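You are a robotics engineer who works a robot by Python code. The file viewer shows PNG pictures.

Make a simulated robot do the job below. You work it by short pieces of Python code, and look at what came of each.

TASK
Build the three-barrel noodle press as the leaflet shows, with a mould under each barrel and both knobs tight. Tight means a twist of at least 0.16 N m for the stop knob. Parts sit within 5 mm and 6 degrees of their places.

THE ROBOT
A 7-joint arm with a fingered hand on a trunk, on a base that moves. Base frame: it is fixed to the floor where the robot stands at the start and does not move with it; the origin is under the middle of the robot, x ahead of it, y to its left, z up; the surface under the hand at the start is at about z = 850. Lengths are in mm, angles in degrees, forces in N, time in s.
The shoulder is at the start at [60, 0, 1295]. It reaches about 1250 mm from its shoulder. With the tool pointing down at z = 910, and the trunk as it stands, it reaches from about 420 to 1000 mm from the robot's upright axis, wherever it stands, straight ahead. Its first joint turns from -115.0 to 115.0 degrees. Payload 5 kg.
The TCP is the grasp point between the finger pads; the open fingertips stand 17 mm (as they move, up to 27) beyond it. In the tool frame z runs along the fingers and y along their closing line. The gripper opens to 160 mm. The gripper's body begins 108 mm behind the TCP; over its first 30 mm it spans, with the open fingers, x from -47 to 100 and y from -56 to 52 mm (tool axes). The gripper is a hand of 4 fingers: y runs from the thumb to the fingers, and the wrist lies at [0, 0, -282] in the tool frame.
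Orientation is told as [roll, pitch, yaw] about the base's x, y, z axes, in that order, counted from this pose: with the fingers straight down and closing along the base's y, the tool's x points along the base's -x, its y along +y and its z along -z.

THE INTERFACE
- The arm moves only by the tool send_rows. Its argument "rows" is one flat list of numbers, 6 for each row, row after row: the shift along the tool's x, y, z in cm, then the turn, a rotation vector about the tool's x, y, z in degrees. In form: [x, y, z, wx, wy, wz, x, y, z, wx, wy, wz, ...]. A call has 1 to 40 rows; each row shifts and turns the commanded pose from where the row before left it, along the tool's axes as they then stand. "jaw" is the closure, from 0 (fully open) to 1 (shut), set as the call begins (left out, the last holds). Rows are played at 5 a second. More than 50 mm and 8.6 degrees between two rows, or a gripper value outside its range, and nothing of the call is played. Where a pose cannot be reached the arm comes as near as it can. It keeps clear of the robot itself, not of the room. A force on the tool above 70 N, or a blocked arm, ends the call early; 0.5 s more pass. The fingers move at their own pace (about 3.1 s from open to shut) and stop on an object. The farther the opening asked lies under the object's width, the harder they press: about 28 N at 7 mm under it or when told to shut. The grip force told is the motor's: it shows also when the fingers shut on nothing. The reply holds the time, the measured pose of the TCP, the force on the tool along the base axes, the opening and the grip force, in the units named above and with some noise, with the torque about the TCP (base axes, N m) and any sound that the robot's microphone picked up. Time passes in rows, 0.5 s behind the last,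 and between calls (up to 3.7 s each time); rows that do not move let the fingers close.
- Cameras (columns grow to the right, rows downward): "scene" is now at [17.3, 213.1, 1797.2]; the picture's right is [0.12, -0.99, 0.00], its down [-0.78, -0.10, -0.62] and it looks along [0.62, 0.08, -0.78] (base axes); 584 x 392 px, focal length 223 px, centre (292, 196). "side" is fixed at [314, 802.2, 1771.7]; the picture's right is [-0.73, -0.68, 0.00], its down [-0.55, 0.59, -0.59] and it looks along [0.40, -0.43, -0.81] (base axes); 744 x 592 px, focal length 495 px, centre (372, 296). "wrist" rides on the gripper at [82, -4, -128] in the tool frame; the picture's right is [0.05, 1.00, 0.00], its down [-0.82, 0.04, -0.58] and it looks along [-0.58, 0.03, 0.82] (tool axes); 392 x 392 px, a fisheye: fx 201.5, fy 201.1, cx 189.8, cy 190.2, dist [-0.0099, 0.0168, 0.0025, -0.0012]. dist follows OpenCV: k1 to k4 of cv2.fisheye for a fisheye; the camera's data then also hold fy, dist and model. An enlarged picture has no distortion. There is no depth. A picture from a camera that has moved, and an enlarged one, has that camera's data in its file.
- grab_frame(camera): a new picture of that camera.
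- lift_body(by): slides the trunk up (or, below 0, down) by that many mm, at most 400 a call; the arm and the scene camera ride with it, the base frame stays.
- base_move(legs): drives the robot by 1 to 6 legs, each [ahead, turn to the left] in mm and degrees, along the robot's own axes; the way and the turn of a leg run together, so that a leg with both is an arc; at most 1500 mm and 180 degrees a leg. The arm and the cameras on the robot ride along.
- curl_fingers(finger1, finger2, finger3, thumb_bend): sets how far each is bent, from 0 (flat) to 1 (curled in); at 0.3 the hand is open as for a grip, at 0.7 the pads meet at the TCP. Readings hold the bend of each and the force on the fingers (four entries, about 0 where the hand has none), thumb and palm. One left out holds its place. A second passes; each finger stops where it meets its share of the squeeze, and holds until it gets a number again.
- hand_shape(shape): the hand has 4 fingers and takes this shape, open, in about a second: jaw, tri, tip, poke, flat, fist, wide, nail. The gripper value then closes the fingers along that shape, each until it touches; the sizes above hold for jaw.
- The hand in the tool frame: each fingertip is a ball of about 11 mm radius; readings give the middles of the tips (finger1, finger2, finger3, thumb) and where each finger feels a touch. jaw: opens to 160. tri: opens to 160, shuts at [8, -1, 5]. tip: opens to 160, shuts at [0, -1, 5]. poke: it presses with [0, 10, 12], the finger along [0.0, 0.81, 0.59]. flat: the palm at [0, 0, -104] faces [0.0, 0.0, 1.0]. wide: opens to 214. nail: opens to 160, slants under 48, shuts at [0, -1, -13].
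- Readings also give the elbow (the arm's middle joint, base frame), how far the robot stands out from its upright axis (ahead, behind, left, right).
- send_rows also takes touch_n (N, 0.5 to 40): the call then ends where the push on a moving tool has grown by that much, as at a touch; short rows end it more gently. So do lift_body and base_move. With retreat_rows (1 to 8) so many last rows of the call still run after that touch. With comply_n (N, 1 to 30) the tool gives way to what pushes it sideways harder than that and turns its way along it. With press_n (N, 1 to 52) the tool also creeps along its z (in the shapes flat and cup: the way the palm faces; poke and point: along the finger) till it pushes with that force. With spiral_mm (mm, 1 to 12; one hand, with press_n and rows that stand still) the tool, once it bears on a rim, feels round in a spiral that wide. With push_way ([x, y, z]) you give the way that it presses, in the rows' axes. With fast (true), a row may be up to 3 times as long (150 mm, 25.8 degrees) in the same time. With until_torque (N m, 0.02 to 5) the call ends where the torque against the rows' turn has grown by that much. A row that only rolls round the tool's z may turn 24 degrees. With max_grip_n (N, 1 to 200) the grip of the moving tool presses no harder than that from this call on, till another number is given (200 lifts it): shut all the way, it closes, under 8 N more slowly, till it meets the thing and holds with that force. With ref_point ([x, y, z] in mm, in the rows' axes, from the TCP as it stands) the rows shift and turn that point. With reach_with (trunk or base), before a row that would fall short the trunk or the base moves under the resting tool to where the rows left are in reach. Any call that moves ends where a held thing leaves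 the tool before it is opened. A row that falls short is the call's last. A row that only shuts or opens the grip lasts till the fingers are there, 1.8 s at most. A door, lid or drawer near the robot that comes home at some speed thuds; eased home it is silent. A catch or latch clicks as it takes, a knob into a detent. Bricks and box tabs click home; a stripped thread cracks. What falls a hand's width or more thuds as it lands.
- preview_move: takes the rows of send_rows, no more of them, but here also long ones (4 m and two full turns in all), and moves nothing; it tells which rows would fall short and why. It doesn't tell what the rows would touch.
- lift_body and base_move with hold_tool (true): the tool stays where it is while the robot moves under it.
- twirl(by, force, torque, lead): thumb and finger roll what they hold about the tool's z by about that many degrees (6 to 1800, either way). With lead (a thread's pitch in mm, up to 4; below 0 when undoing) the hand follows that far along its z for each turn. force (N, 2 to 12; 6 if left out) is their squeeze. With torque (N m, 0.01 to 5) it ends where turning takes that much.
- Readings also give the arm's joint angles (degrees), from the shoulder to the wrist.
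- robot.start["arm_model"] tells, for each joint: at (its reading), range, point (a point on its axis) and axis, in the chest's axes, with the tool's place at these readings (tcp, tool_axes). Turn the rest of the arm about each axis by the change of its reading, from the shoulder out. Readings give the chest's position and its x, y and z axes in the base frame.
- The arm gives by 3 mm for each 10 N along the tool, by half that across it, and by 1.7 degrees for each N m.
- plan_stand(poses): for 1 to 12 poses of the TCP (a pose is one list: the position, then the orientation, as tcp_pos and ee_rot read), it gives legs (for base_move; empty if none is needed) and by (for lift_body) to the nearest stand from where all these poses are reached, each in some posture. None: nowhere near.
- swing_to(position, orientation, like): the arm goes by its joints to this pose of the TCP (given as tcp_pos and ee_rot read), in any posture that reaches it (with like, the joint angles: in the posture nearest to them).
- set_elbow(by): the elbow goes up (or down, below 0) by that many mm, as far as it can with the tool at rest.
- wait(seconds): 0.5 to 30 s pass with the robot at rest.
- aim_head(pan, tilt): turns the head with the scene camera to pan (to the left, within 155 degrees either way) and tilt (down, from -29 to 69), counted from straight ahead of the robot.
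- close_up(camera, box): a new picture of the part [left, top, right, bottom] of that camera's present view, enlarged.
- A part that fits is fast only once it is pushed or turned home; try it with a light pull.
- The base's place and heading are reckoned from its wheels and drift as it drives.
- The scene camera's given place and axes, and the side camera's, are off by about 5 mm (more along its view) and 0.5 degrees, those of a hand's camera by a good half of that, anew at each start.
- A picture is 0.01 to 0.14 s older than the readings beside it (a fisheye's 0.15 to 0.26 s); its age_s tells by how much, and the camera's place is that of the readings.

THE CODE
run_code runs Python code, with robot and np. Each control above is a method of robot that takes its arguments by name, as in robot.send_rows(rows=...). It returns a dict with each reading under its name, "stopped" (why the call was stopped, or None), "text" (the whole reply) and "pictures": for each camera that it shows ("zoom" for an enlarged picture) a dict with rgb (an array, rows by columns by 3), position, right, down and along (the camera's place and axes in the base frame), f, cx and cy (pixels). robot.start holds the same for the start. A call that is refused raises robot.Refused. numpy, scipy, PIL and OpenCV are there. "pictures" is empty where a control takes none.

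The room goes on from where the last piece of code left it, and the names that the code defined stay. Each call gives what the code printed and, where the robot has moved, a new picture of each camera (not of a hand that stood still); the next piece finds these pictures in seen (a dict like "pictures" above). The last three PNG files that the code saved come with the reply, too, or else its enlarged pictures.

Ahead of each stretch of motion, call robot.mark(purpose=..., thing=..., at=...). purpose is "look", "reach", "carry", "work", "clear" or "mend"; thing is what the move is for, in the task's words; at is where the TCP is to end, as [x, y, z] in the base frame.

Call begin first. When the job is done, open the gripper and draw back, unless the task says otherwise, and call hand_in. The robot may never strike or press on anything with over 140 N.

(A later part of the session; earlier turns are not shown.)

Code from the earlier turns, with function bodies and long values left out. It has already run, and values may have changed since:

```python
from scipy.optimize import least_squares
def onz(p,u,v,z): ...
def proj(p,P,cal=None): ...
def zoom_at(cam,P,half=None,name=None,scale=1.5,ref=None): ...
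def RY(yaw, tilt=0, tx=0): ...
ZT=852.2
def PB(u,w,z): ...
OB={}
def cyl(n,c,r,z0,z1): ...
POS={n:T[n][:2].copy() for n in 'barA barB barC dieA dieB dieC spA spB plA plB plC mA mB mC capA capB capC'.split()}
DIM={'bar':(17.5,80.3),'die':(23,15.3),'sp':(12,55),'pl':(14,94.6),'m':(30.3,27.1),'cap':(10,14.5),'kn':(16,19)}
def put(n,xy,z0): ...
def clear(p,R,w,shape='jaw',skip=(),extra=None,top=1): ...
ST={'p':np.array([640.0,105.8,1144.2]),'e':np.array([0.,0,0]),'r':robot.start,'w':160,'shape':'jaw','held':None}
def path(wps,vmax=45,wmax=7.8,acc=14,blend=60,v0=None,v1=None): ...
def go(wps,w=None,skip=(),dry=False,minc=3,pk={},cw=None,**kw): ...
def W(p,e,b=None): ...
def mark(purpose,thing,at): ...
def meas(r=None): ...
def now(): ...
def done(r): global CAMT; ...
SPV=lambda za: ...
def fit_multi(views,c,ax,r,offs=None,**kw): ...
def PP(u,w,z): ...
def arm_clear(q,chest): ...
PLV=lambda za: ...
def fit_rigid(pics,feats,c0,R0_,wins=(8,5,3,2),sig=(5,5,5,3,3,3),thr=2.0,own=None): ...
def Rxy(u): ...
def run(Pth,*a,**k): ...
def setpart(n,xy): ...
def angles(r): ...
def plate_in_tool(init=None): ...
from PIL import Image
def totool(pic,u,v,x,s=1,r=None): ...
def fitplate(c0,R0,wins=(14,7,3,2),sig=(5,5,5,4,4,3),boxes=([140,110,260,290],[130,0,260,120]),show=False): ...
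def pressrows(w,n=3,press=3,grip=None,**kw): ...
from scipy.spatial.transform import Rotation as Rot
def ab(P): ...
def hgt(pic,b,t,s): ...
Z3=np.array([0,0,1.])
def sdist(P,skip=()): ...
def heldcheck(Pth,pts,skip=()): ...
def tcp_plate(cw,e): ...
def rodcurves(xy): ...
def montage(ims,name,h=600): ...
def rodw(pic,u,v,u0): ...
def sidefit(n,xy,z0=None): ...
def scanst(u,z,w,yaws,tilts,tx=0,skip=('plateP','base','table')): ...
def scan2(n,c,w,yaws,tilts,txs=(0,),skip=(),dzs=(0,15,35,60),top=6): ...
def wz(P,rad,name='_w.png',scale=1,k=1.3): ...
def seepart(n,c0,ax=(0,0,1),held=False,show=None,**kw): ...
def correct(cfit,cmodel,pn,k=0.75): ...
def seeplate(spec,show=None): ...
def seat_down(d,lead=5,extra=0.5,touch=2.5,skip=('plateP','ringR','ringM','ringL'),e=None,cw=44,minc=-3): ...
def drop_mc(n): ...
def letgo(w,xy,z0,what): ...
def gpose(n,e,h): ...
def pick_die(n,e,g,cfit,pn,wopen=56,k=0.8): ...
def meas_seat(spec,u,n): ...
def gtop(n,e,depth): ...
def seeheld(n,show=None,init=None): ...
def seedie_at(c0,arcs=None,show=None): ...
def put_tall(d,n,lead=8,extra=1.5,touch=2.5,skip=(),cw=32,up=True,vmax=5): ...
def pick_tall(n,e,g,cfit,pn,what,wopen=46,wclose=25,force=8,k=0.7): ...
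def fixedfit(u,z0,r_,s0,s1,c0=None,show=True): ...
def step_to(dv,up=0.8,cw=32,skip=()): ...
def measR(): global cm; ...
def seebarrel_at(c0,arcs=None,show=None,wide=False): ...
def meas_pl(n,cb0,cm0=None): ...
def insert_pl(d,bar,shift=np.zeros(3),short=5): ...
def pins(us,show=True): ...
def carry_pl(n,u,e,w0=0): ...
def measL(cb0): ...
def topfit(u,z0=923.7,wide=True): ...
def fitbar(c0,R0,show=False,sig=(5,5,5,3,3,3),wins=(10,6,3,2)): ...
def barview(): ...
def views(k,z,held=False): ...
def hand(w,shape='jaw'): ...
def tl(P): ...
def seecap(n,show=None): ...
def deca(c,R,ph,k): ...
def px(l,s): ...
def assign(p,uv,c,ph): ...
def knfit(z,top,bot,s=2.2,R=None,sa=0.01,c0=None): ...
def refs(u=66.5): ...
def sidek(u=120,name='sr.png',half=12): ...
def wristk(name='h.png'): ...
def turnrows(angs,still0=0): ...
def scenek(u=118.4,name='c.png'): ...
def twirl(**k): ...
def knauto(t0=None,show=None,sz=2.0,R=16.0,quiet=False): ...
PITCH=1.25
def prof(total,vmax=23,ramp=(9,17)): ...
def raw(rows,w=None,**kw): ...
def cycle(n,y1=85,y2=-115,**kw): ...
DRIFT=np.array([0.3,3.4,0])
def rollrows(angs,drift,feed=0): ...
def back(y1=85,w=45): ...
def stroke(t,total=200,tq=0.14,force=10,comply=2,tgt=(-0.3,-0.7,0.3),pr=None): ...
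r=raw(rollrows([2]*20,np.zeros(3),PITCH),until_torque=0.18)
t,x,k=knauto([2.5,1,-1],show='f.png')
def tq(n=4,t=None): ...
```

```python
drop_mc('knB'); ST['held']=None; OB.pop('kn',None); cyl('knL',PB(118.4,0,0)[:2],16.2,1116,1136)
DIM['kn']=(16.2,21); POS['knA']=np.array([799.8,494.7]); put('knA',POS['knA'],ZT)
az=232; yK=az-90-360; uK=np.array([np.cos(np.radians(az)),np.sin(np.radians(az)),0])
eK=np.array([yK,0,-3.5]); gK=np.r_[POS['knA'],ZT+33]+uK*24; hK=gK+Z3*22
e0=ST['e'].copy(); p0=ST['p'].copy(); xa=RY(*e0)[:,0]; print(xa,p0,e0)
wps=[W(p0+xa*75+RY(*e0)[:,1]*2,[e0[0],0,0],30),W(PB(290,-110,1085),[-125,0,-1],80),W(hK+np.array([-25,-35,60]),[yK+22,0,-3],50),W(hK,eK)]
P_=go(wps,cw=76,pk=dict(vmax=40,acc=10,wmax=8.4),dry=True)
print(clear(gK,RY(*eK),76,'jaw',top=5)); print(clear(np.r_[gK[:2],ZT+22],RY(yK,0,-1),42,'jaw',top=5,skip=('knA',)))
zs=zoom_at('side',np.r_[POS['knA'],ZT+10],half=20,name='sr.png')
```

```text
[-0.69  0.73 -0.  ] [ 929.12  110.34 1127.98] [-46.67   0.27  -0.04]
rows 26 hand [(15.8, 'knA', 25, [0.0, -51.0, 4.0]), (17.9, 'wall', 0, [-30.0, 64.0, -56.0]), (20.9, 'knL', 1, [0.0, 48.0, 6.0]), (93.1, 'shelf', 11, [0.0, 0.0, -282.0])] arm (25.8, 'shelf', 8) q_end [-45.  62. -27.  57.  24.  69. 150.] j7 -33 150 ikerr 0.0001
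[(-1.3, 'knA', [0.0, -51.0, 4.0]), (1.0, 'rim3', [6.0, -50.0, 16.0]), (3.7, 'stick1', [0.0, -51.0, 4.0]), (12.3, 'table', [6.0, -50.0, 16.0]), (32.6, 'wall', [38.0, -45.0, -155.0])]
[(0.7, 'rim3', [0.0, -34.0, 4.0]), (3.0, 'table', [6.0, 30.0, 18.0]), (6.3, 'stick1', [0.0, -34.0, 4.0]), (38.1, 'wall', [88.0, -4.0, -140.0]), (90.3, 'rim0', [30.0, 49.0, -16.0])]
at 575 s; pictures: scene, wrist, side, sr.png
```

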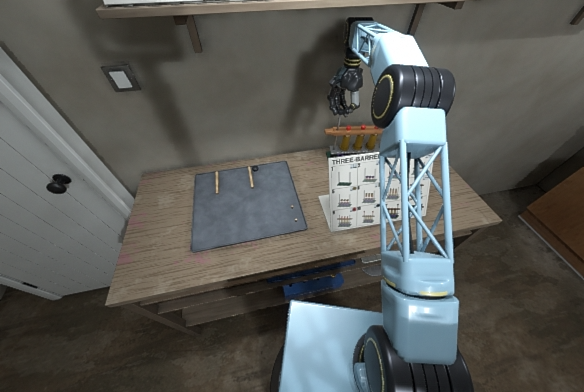

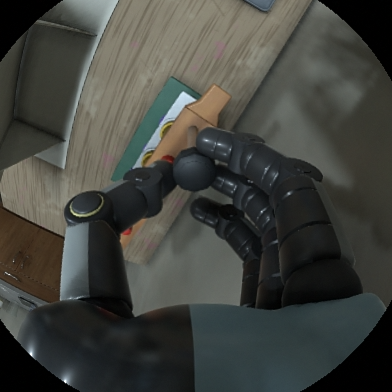

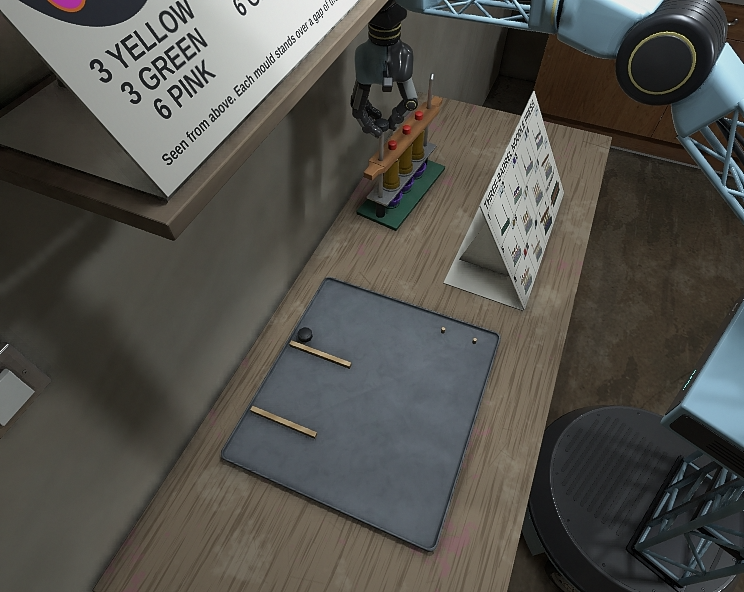

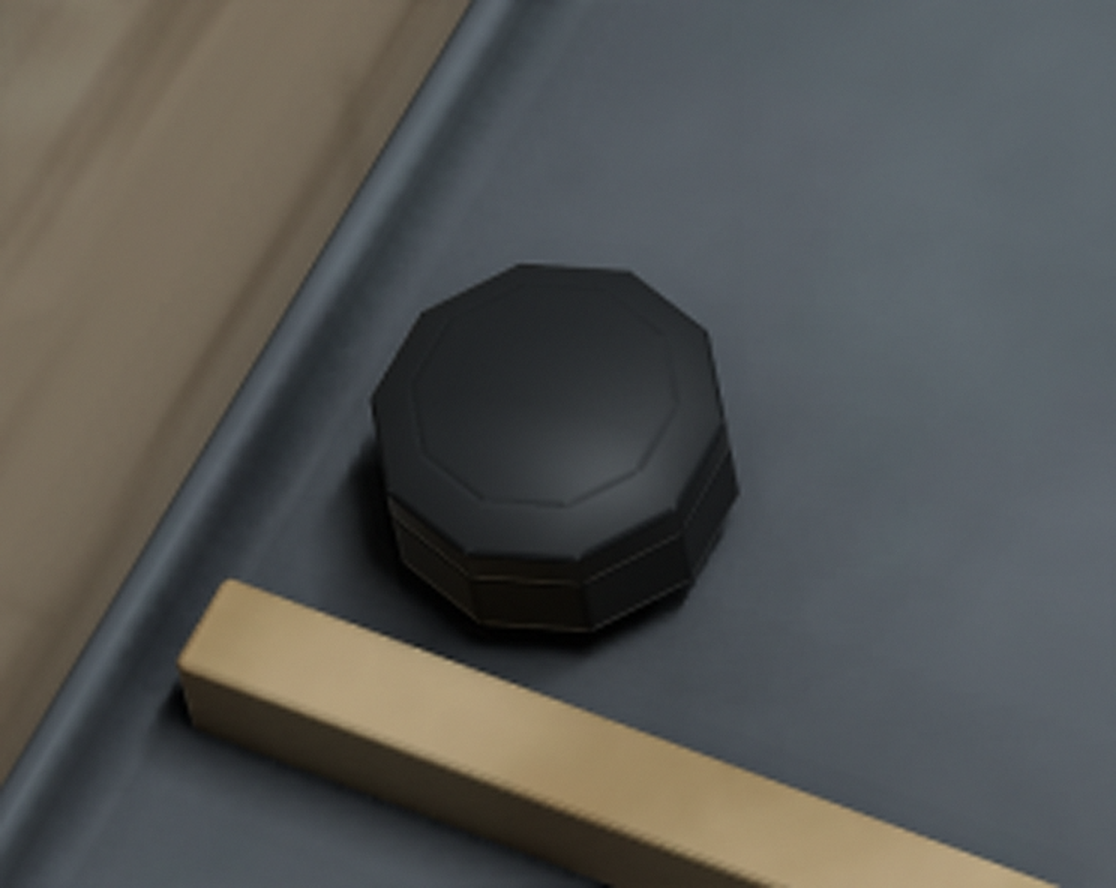

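```python
mark('clear','black knob on the left rod',p0+xa*75)
r=run([np.r_[ST['p'],ST['e']]]*2,w=82,quiet=True); print('opened',r['gripper_width'],r['finger forces'])
gK=np.r_[POS['knA'],ZT+33]+uK*26; hK=gK+Z3*20
mark('reach','second black knob',gK)
wps=[W(p0+xa*75+RY(*e0)[:,1]*2,[e0[0],0,0],30),W(PB(290,-110,1085),[-125,0,-1],80),W(hK+np.array([-25,-35,60]),[yK+22,0,-3],50),W(hK,eK)]
r=go(wps,pk=dict(vmax=40,acc=10,wmax=8.4),minc=8,still=1)
if r:
    pn,Rn=now(); z=wz(np.r_[POS['knA'],ZT+12],38,name='h.png',scale=2.4)
    zs=sidek(); zc=scenek()
```

```text
opened 80.7 [0.0, 0.0, 0.0, 0.0, 0.0, 0.1]
rows 26 hand [(14.2, 'knA', 25, [0.0, -54.0, 4.0]), (17.3, 'wall', 0, [-30.0, 65.0, -56.0]), (24.0, 'knL', 2, [-30.0, 51.0, 6.0])] arm (25.8, 'shelf', 8) q_end [-46.  62. -27.  57.  24.  69. 150.] j7 -33 150 ikerr 0.0001
t 582.5 stop: None | tcp [784.   475.58 904.15] dp [ 0.21  1.37 -1.05] drot [ 0.04  0.27 -0.57] | F [0.0, 0.1, 1.1] T [-0.01, 0.03, 0.01] | w 80.8 grip 0.1
   tips [[30.1, 50.2, 6.7], [-0.5, 51.8, 6.4], [-30.2, 51.3, 6.2], [-0.3, -53.7, 3.3]] ff [0.0, 0.0, 0.0, 0.0, 0.0, 0.1] q [-45.2, 62.0, -26.2, 56.9, 23.4, 69.0, 150.3] chest [-1.0, 0.3, 1141.1] armclear (54.7, 'wall', 11)
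   > joints allow a turn about the tool's z of: [30.0, -350.0]
at 582 s; pictures: scene, wrist, side, h.png, sr.png, c.png
```

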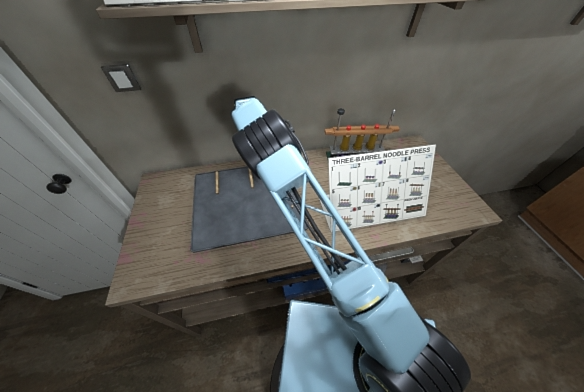

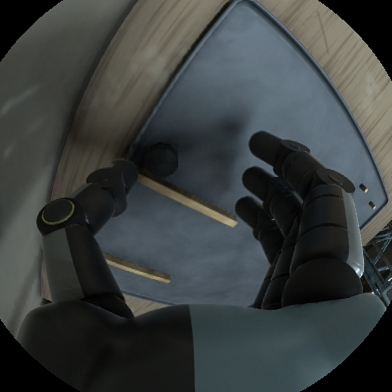

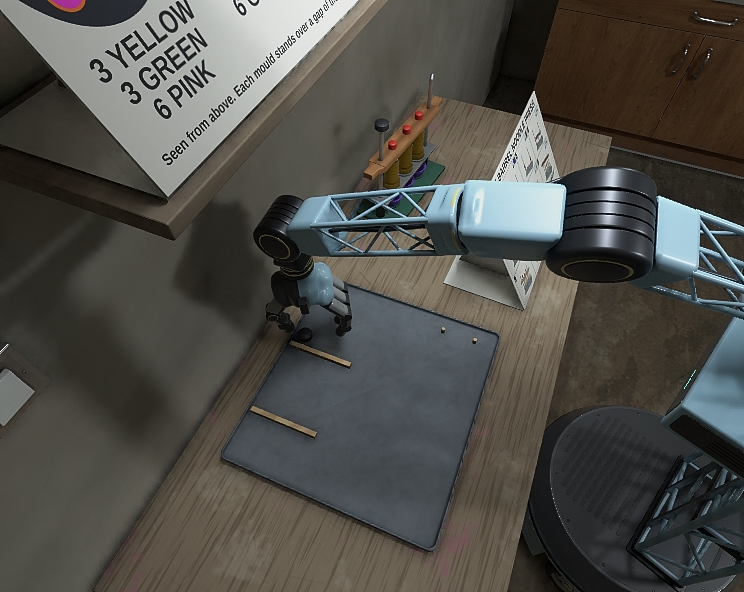

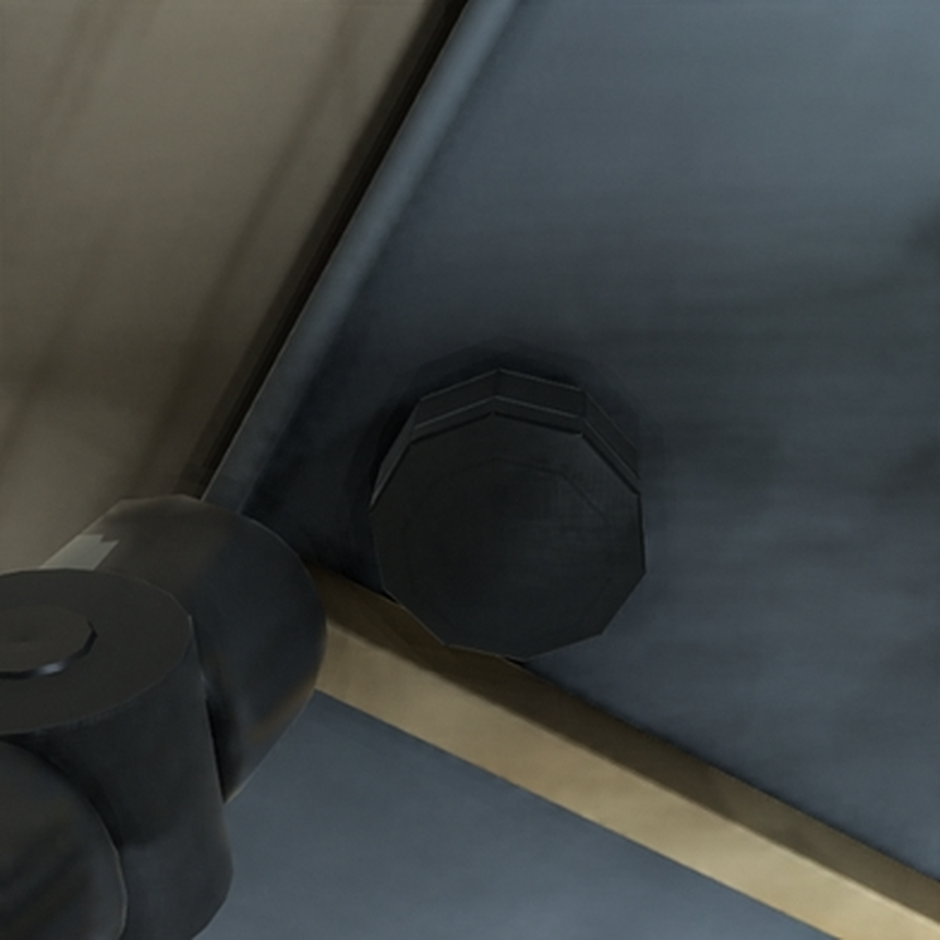

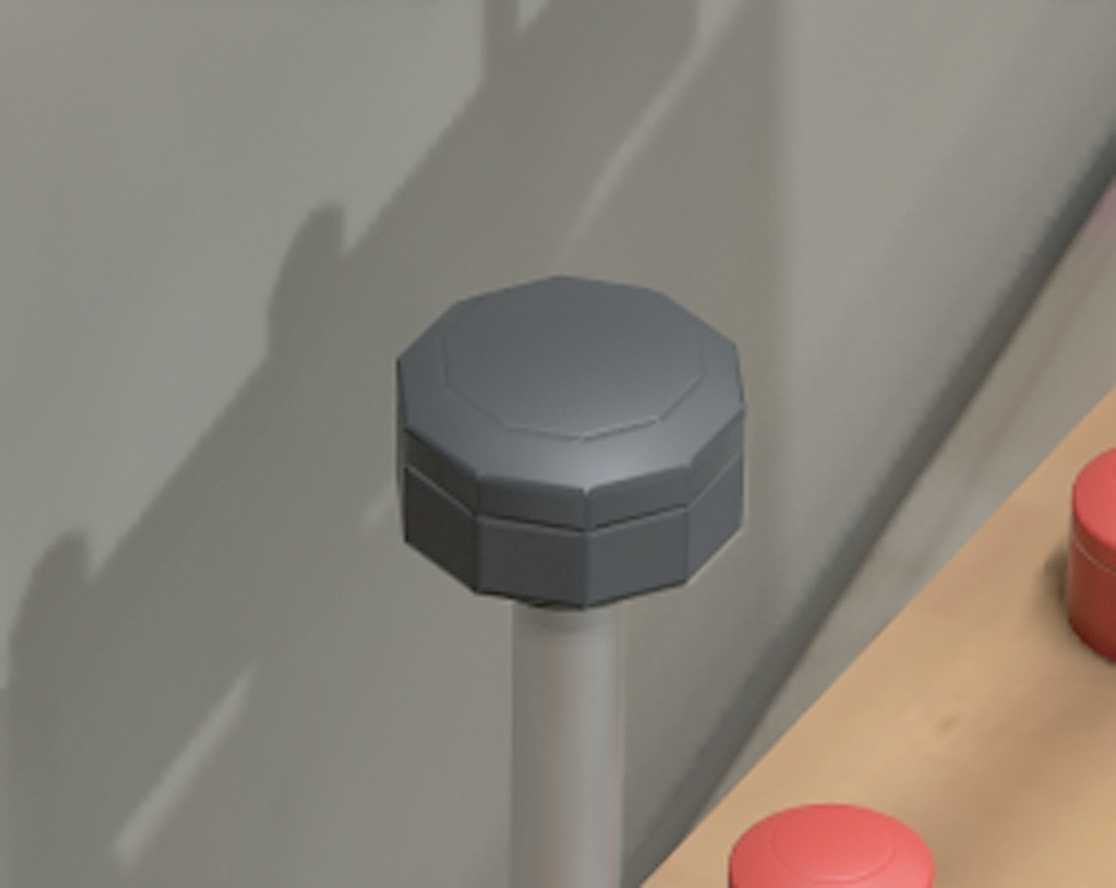

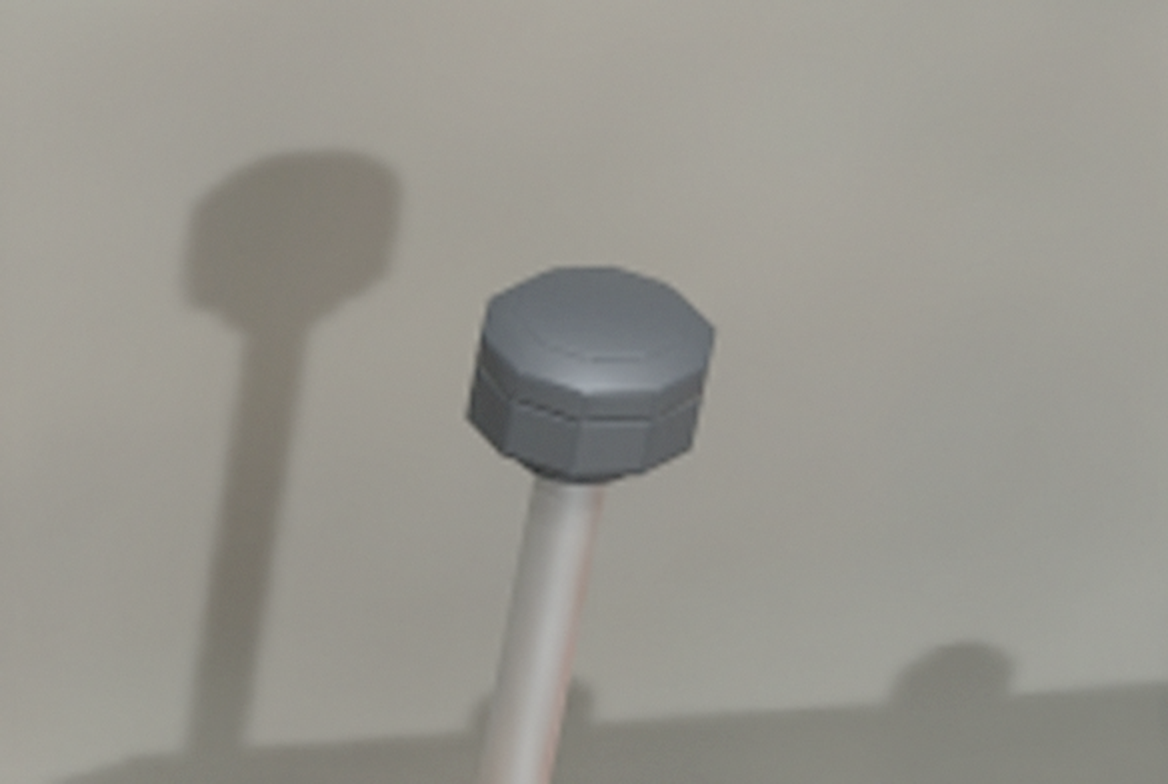

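```python
top=[(494,413),(583,433),(641,494),(646,571),(603,634),(524,659),(444,644),(385,591),(371,514),(411,443)]; bot={0:(499,368),1:(583,389),9:(421,397)}
for R_ in (15.8,16.0): ct,ax,ph=knfit(z,top,bot,s=2.4,R=R_,c0=np.r_[POS['knA'],ZT+18]); print(ct[2]-ZT)
ct,ax,ph=knfit(z,top,bot,s=2.4,R=15.9,c0=np.r_[POS['knA'],ZT+18])
for nm,pts,h in (('rim foot',[(520,10),(380,255),(262,470)],0),('rim outer',[(470,0),(330,260),(205,495)],8),('stick foot',[(330,568),(640,722),(930,878)],0),('stick top near',[(330,625),(640,778),(930,930)],11)):
    Ps=[onz(z,u/2.4,v/2.4,ZT+h) for u,v in pts]; d=Ps[2]-Ps[0]; d/=np.linalg.norm(d); n_=np.array([-d[1],d[0],0]); print(nm,np.degrees(np.arctan2(d[1],d[0])).round(1),[round(float((P-ct)@n_),1) for P in Ps])
print(pn,meas()[0])
```

```text
top edge [797.56 495.35 868.92] uw [516.68 -49.85 868.92] ph 2.8 tilt(u,w) [-0. -0.] res 0.31 in tool [ -4.34 -25.95  33.61] axis [-0.17  3.76]
16.72403077619458
top edge [796.85 496.07 867.01] uw [517.53 -50.41 867.01] ph 2.8 tilt(u,w) [-0. -0.] res 0.31 in tool [ -5.34 -26.19  35.52] axis [-0.17  3.76]
14.812189847596414
top edge [797.2  495.71 867.97] uw [517.1  -50.13 867.97] ph 2.8 tilt(u,w) [-0. -0.] res 0.3 in tool [ -4.84 -26.07  34.57] axis [-0.17  3.76]
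rim foot 110.0 [-26.3, -26.5, -26.3]
rim outer 110.3 [-30.9, -31.0, -30.9]
stick foot -160.0 [-22.9, -22.1, -22.9]
stick top near -160.3 [-23.8, -23.1, -23.8]
[786.29 474.04 904.16] [784.   475.58 904.15]
at 582 s; pictures: none, as the robot has not moved
```

```python
ct,ax,ph=knfit(z,top,bot,s=2.4,R=15.8,c0=np.r_[POS['knA'],ZT+18]); K0=ct.copy()
e=np.array([yK,0,-0.8]); Ract=Rn@RY(*ST['e']).T@RY(*e); ya=Ract[:,1].copy(); ya[2]=0
tgt=np.r_[(K0+ya*26)[:2],ZT+30.5]; d=tgt-pn; print(d)
r=run(path([W(ST['p']+d*np.array([1,1,.4]),e,3),W(ST['p']+d,e)],vmax=5,acc=3),touch_n=2)
pn,Rn=now(); print(pn[2]-ZT,meas()[0][2]-ZT); z=wz(K0-Z3*5,32,name='h.png',scale=2.2)
im=np.clip((z['rgb'].astype(float)/255)**0.6*280,0,255).astype(np.uint8); Image.fromarray(im).resize((862,862),Image.LANCZOS).save('h.png')
zs=zoom_at('side',np.r_[POS['knA'],ZT+15],half=20,name='sr.png')
```

```text
top edge [797.56 495.35 868.92] uw [516.68 -49.85 868.92] ph 2.8 tilt(u,w) [-0. -0.] res 0.31 in tool [ -4.34 -25.95  33.61] axis [-0.17  3.76]
[ -4.91   0.96 -21.46]
t 584.2 stop: None | tcp [779.36 476.02 883.76] dp [0.48 0.84 0.02] drot [-0.4   0.36 -0.57] | F [0.2, 0.4, 0.0] T [0.0, -0.02, 0.01] | w 80.8 grip 0.1
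   tips [[30.1, 50.2, 6.7], [-0.5, 51.8, 6.4], [-30.2, 51.3, 6.2], [-0.3, -53.7, 3.3]] ff [0.1, 0.0, 0.0, 0.0, 0.0, 0.0] q [-45.8, 61.2, -25.5, 61.3, 24.4, 63.4, 149.2] chest [-1.0, 0.2, 1141.1] armclear (69.4, 'wall', 11)
   > joints allow a turn about the tool's z of: [30.0, -360.0]
30.438422154272985 31.560673866526486
at 584 s; pictures: scene, wrist, side, h.png, sr.png
```

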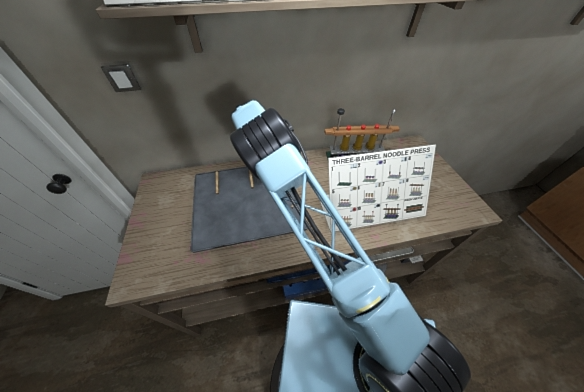

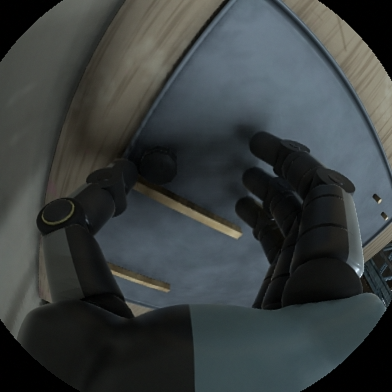

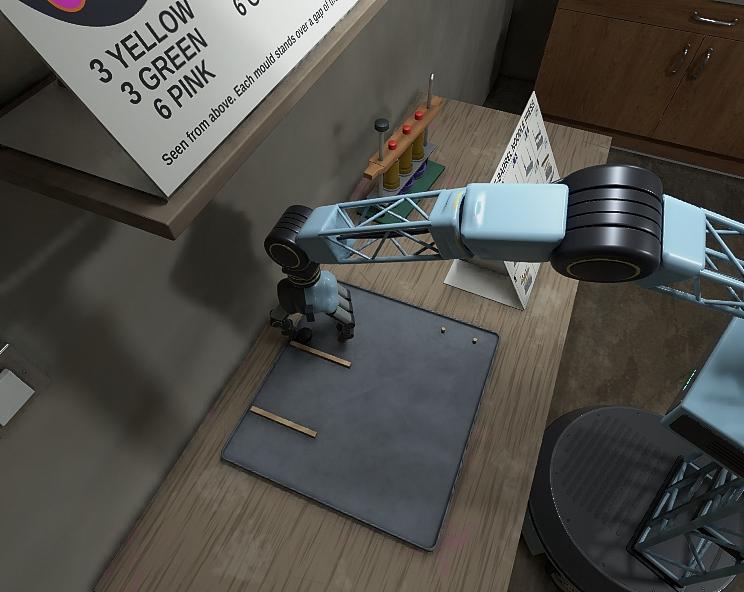

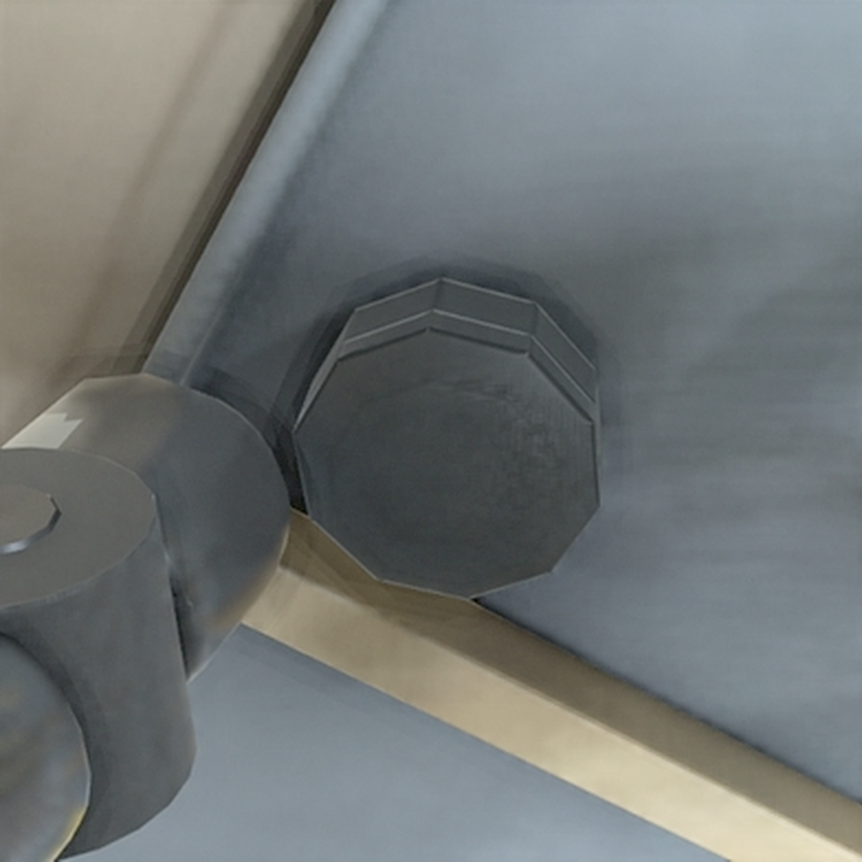

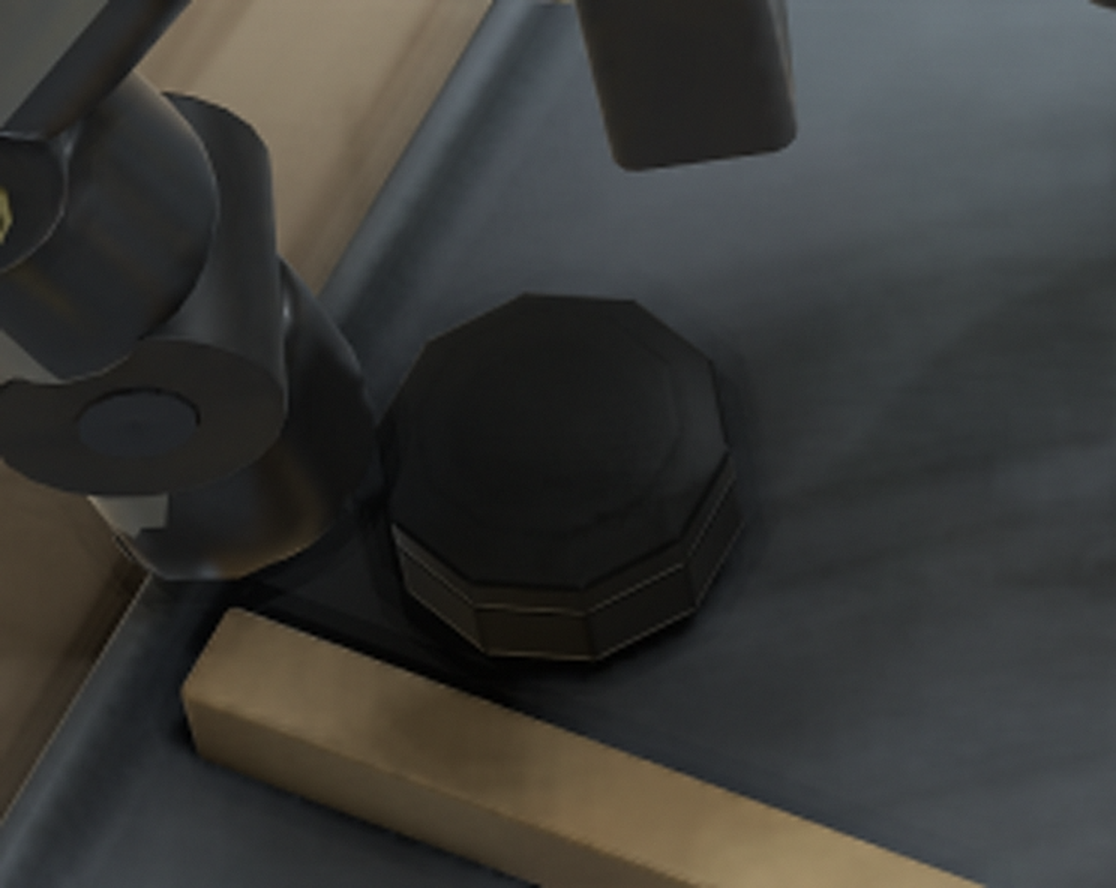

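```python
top=[(430,328),(528,352),(592,423),(599,507),(553,571),(468,599),(378,579),(308,515),(294,433),(338,360)]; bot={0:(441,279),1:(535,301),9:(355,309)}
ct,ax,ph=knfit(z,top,bot,s=2.2,R=15.8,c0=K0); t=(ct-pn)@Rn
mark('work','second black knob: slide it out of the corner',ST['p']-Z3*4)
d=Rn@np.array([np.clip(t[0],-2,2),0,0]); p0=ST['p'].copy()
r=run([np.r_[p0+d-Z3*k_,e] for k_ in (0.5,2,3.5,4.5,5,5)],w=26,max_grip_n=5)
pn,Rn=now(); z=wz(pn+Rn@np.array([0,-4,12]),32,name='h.png',scale=2.2)
im=np.clip((z['rgb'].astype(float)/255)**0.6*280,0,255).astype(np.uint8); Image.fromarray(im).resize((862,862),Image.LANCZOS).save('h.png')
zs=zoom_at('side',np.r_[POS['knA'],ZT+15]+uK*15,half=24,name='sr.png'); print(pn[2]-ZT)
```

```text
top edge [797.95 495.98 867.28] uw [517.23 -49.34 867.28] ph 2.5 tilt(u,w) [-0.  0.] res 0.38 in tool [ -0.1  -26.15  14.74] axis [-0.03  1.37]
t 587.0 stop: None | tcp [779.15 475.32 879.06] dp [0.35 0.08 0.32] drot [-0.4   0.36 -0.57] | F [-0.6, 0.6, 0.4] T [-0.01, -0.01, -0.03] | w 27.0 grip 0.2
   tips [[30.3, 24.6, 5.6], [-0.4, 24.4, 6.3], [-30.0, 23.1, 5.7], [0.2, -25.7, 4.4]] ff [0.0, 0.4, 0.1, 0.1, 0.4, 0.0] q [-45.8, 61.5, -25.4, 61.5, 24.5, 63.0, 149.1] chest [-1.0, 0.1, 1141.1] armclear (70.1, 'wall', 11)
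   > touch: [-, [-1.1, 15.3, 9.5], -, [0.2, -14.5, 9.9]]
   > joints allow a turn about the tool's z of: [30.0, -360.0]
27.49488930791938
at 587 s; pictures: scene, wrist, side, h.png, sr.png
```

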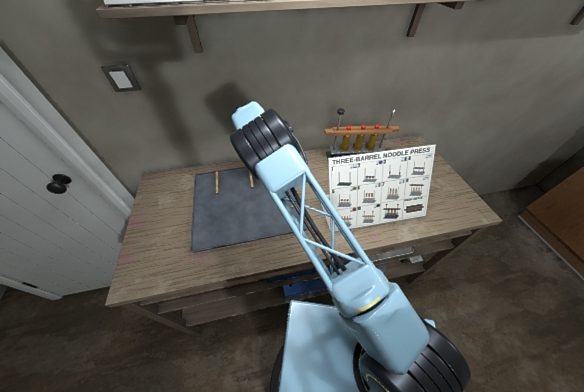

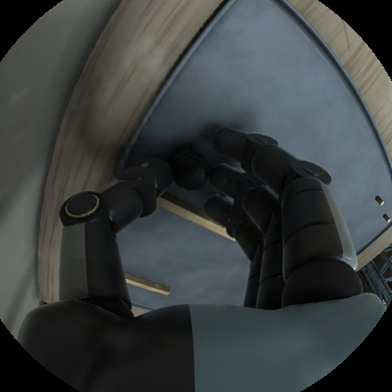

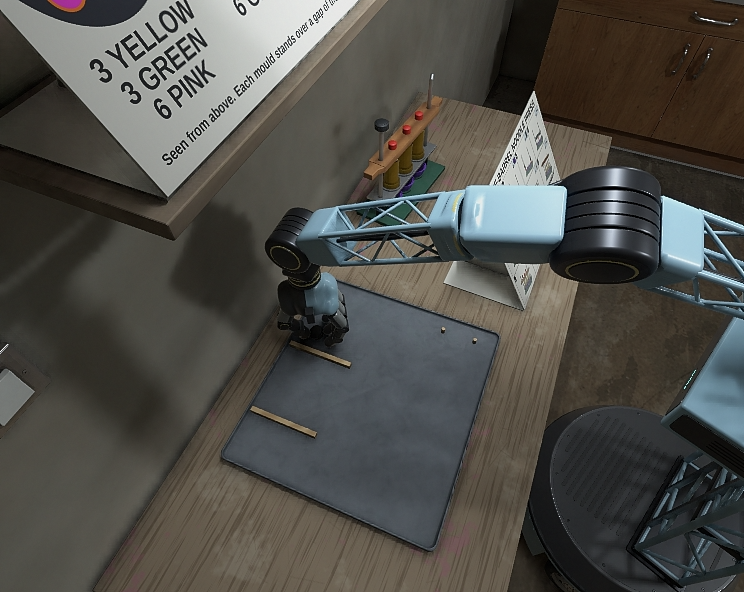

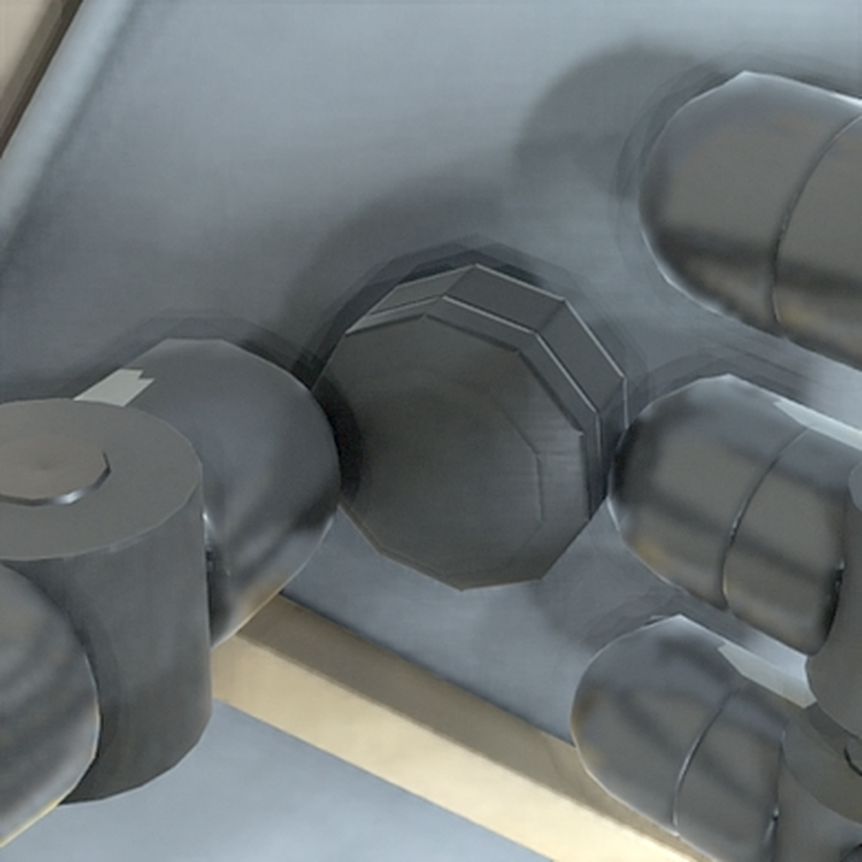

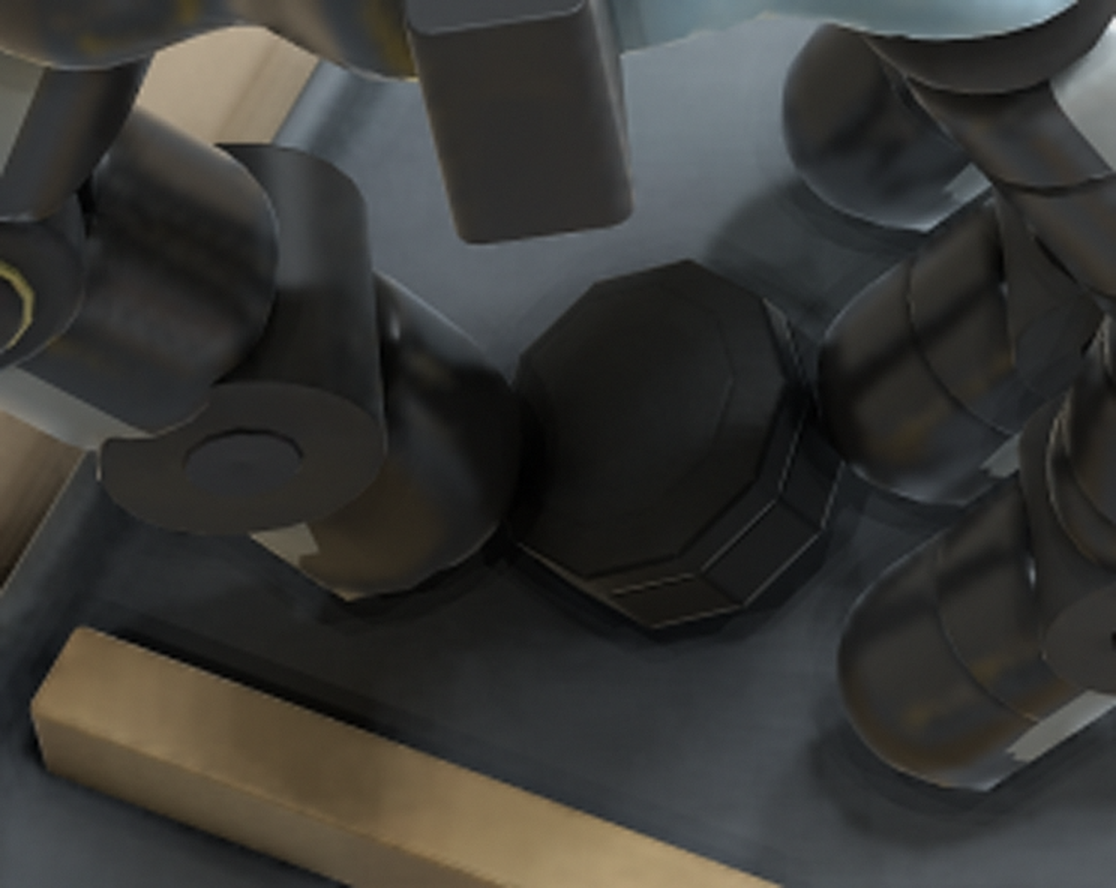

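```python
T=px([(427,315),(519,350),(583,432),(586,521),(540,579),(463,590),(382,556),(346,334)],2.2); kk=np.array([0,1,2,3,4,5,6,9]); B=px([(474,264),(565,299),(625,377)],2.2)
best=None
for sg in (1,-1):
  for ph0 in range(0,360,36):
    def pts(x,dz,k_): return deca([0,0,dz],15.85,x[3],sg*k_)@Rot.from_rotvec(np.radians([x[4],x[5],0])).as_matrix().T+x[:3]
    def f(x): return np.r_[(proj(z,pts(x,0,kk))-T).ravel(),(proj(z,pts(x,-12.2,kk[:3]))-B).ravel()]
    s_=least_squares(f,np.r_[pn+Rn@np.array([0,-2,9]),ph0,0,0])
    if best is None or s_.cost<best.cost: best=s_
x=best.x; ax=Rot.from_rotvec(np.radians([x[4],x[5],0])).apply([0,0,1]); print(((x[:3]-pn)@Rn).round(1),x[2]-ZT,'tilt',np.degrees(np.arccos(ax[2])).round(1),(Rn.T@ax).round(2),np.abs(best.fun).mean())
```

```text
[ 0.3 -3.   8.9] 18.56541390600364 tilt 25.5 [-0.03 -0.41 -0.91] 0.458128533022251
at 587 s; pictures: none, as the robot has not moved
```

```python
mark('mend','second black knob: let it settle upright',ST['p']+Rn[:,1]*4)
p0=ST['p'].copy(); d=Rn[:,1]*4; d[2]=0
r=run([np.r_[p0+d*s_,e] for s_ in (0.3,0.7,1)],w=48,still=1)
pn,Rn=now(); z=wz(pn+Rn@np.array([0,0,12]),30,name='h.png',scale=2.2)
im=np.clip((z['rgb'].astype(float)/255)**0.6*280,0,255).astype(np.uint8); Image.fromarray(im).resize((862,862),Image.LANCZOS).save('h.png')
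zs=zoom_at('side',np.r_[POS['knA'],ZT+15]+uK*22,half=24,name='sr.png'); print(pn[2]-ZT)
```

```text
t 588.0 stop: None | tcp [778.84 473.82 877.86] dp [ 2.54  1.71 -0.88] drot [-0.4   0.36 -0.57] | F [0.3, -0.1, 0.2] T [0.0, -0.02, 0.01] | w 47.4 grip 0.0
   tips [[29.5, 33.5, 6.1], [0.0, 33.8, 5.6], [-30.5, 33.8, 5.4], [-0.2, -35.6, 3.8]] ff [0.0, 0.0, 0.1, 0.1, 0.1, 0.0] q [-45.8, 61.1, -25.4, 62.4, 24.5, 62.5, 148.8] chest [-0.9, 0.2, 1141.1] armclear (72.7, 'wall', 11)
   > joints allow a turn about the tool's z of: [30.0, -360.0]
26.178295984913916
at 588 s; pictures: scene, wrist, side, h.png, sr.png
```

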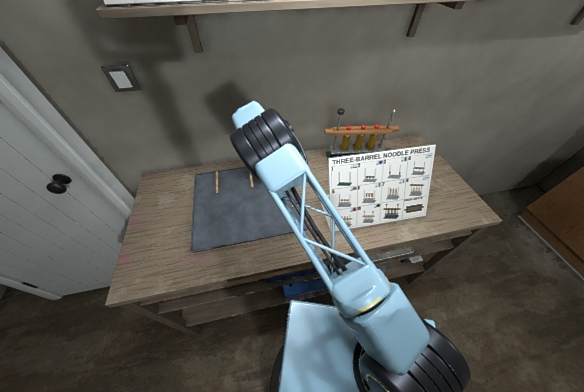

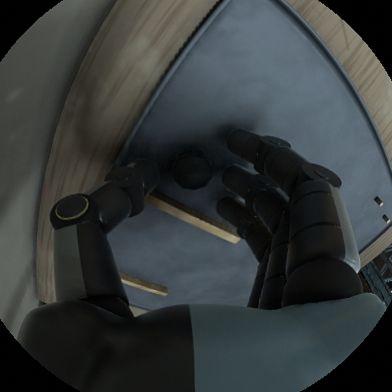

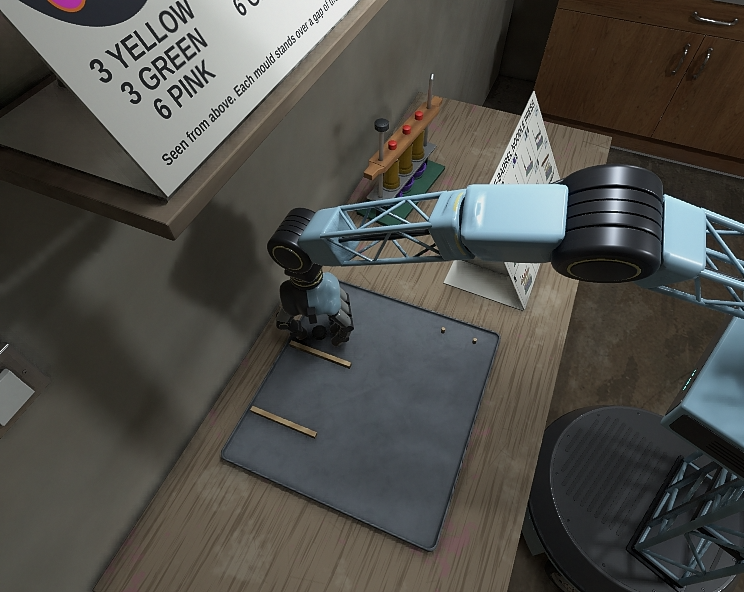

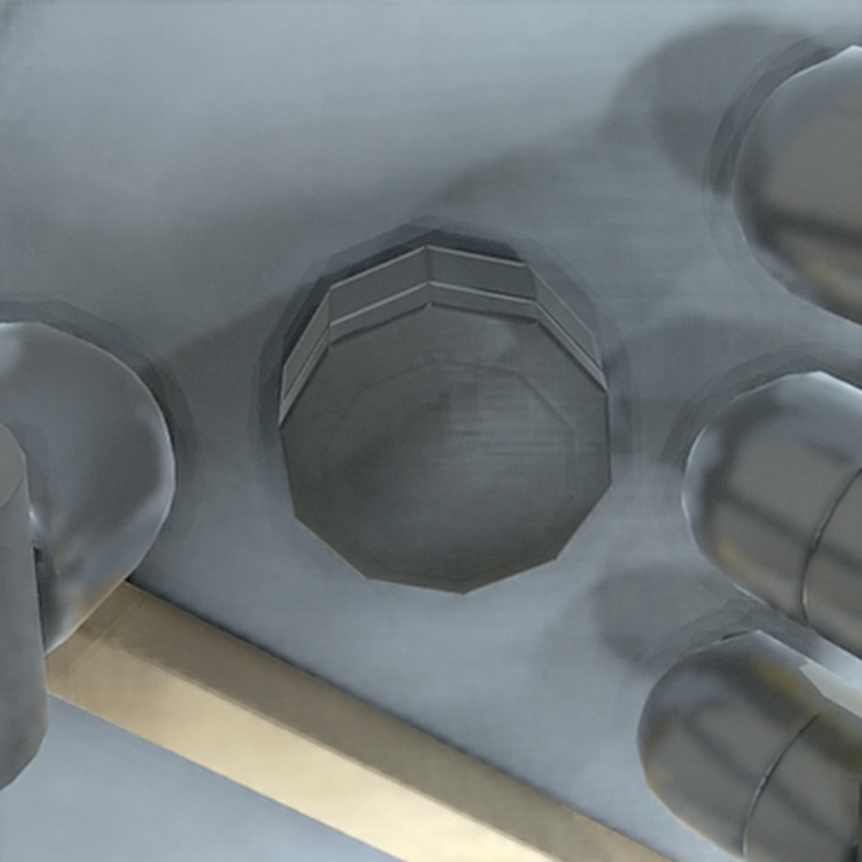

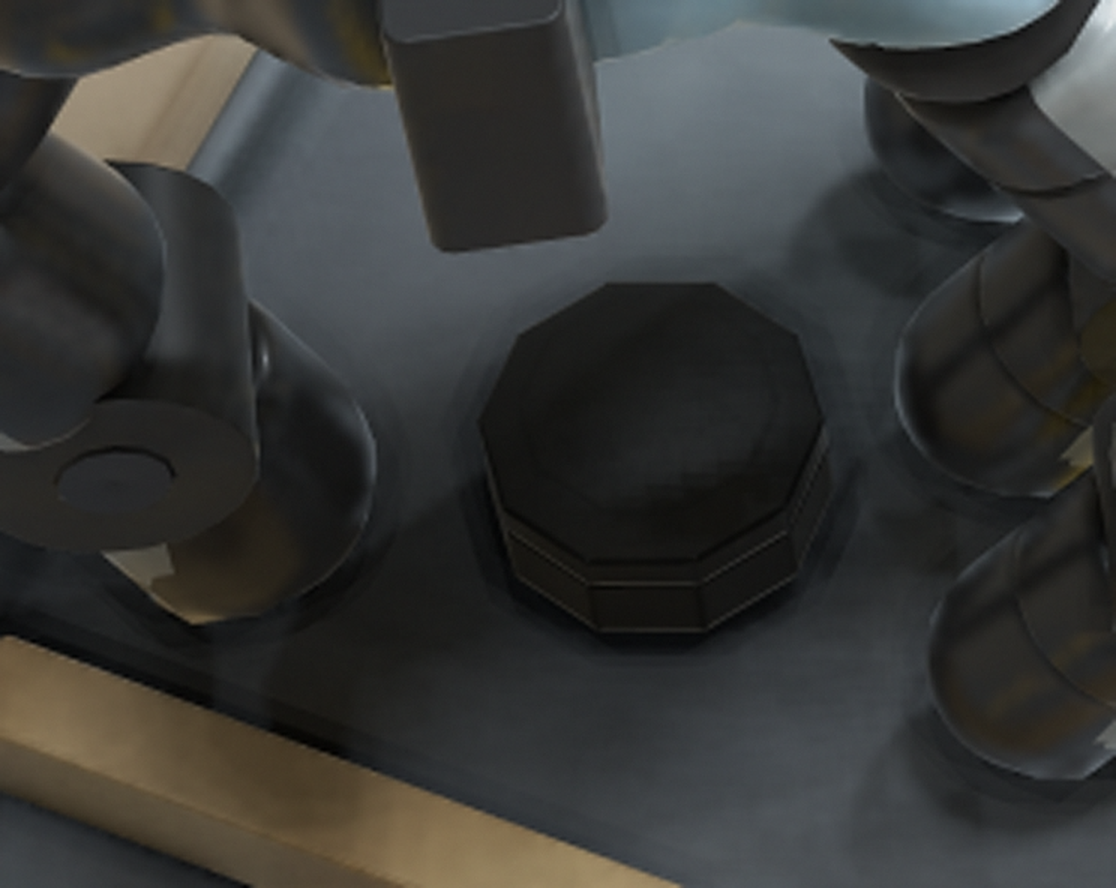

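```python
top=[(430,303),(536,321),(607,391),(611,485),(558,560),(464,594),(364,578),(294,516),(279,427),(329,345)]; bot={0:(428,246),1:(529,264),9:(331,288)}
ct,ax,ph=knfit(z,top,bot,s=2.2,R=15.9,sa=3,c0=pn+Rn@np.array([0,0,10])); t=(ct-pn)@Rn; print(ct[2]-ZT)
POS['knA']=ct[:2].copy(); put('knA',POS['knA'],ZT)
mark('reach','second black knob',ST['p']-Z3*4.5)
d=Rn@np.array([t[0]-0.3,t[1]+0.8,0])-Z3*4.3; p0=ST['p'].copy()
r=run([np.r_[p0+d*s_,e] for s_ in (0.5,1)],quiet=True)
print(r['finger forces'],now()[0][2]-ZT,meas()[0][2]-ZT)
if max(r['finger forces'])<0.5:
    r=run([np.r_[ST['p'],e]]*4,w=12,max_grip_n=10)
pn,Rn=now(); z=wristk()
```

```text
top edge [778.   469.55 869.5 ] uw [495.32 -74.18 869.5 ] ph 7.0 tilt(u,w) [-0.06  0.81] res 0.43 in tool [0.6  1.52 8.92] axis [0.52 0.79]
17.301362773926257
[0.0, 0.0, 0.1, 0.1, 0.1, 0.1] 22.45128509861547 21.560992334432058
t 590.4 stop: None | tcp [776.82 470.13 873.86] dp [ 1.72  0.02 -0.64] drot [-0.4   0.36 -0.57] | F [0.2, -0.1, -0.3] T [-0.02, -0.01, -0.03] | w 24.8 grip 10.3
   tips [[30.0, 18.4, 5.5], [-0.4, 27.5, 6.9], [-29.4, 19.9, 5.6], [0.6, -24.2, 3.4]] ff [0.0, 6.4, 0.0, 0.0, 6.4, 0.1] q [-45.8, 61.1, -25.4, 62.9, 24.6, 62.0, 148.6] chest [-1.0, 0.1, 1141.1] armclear (74.3, 'wall', 11)
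   > mean force: [-0.1, 0.04, 0.19]
   > touch: [-, [0.0, 18.4, 5.8], -, [-0.2, -13.1, 3.4]]
   > joints allow a turn about the tool's z of: [30.0, -360.0]
at 590 s; pictures: scene, wrist, side, h.png
```

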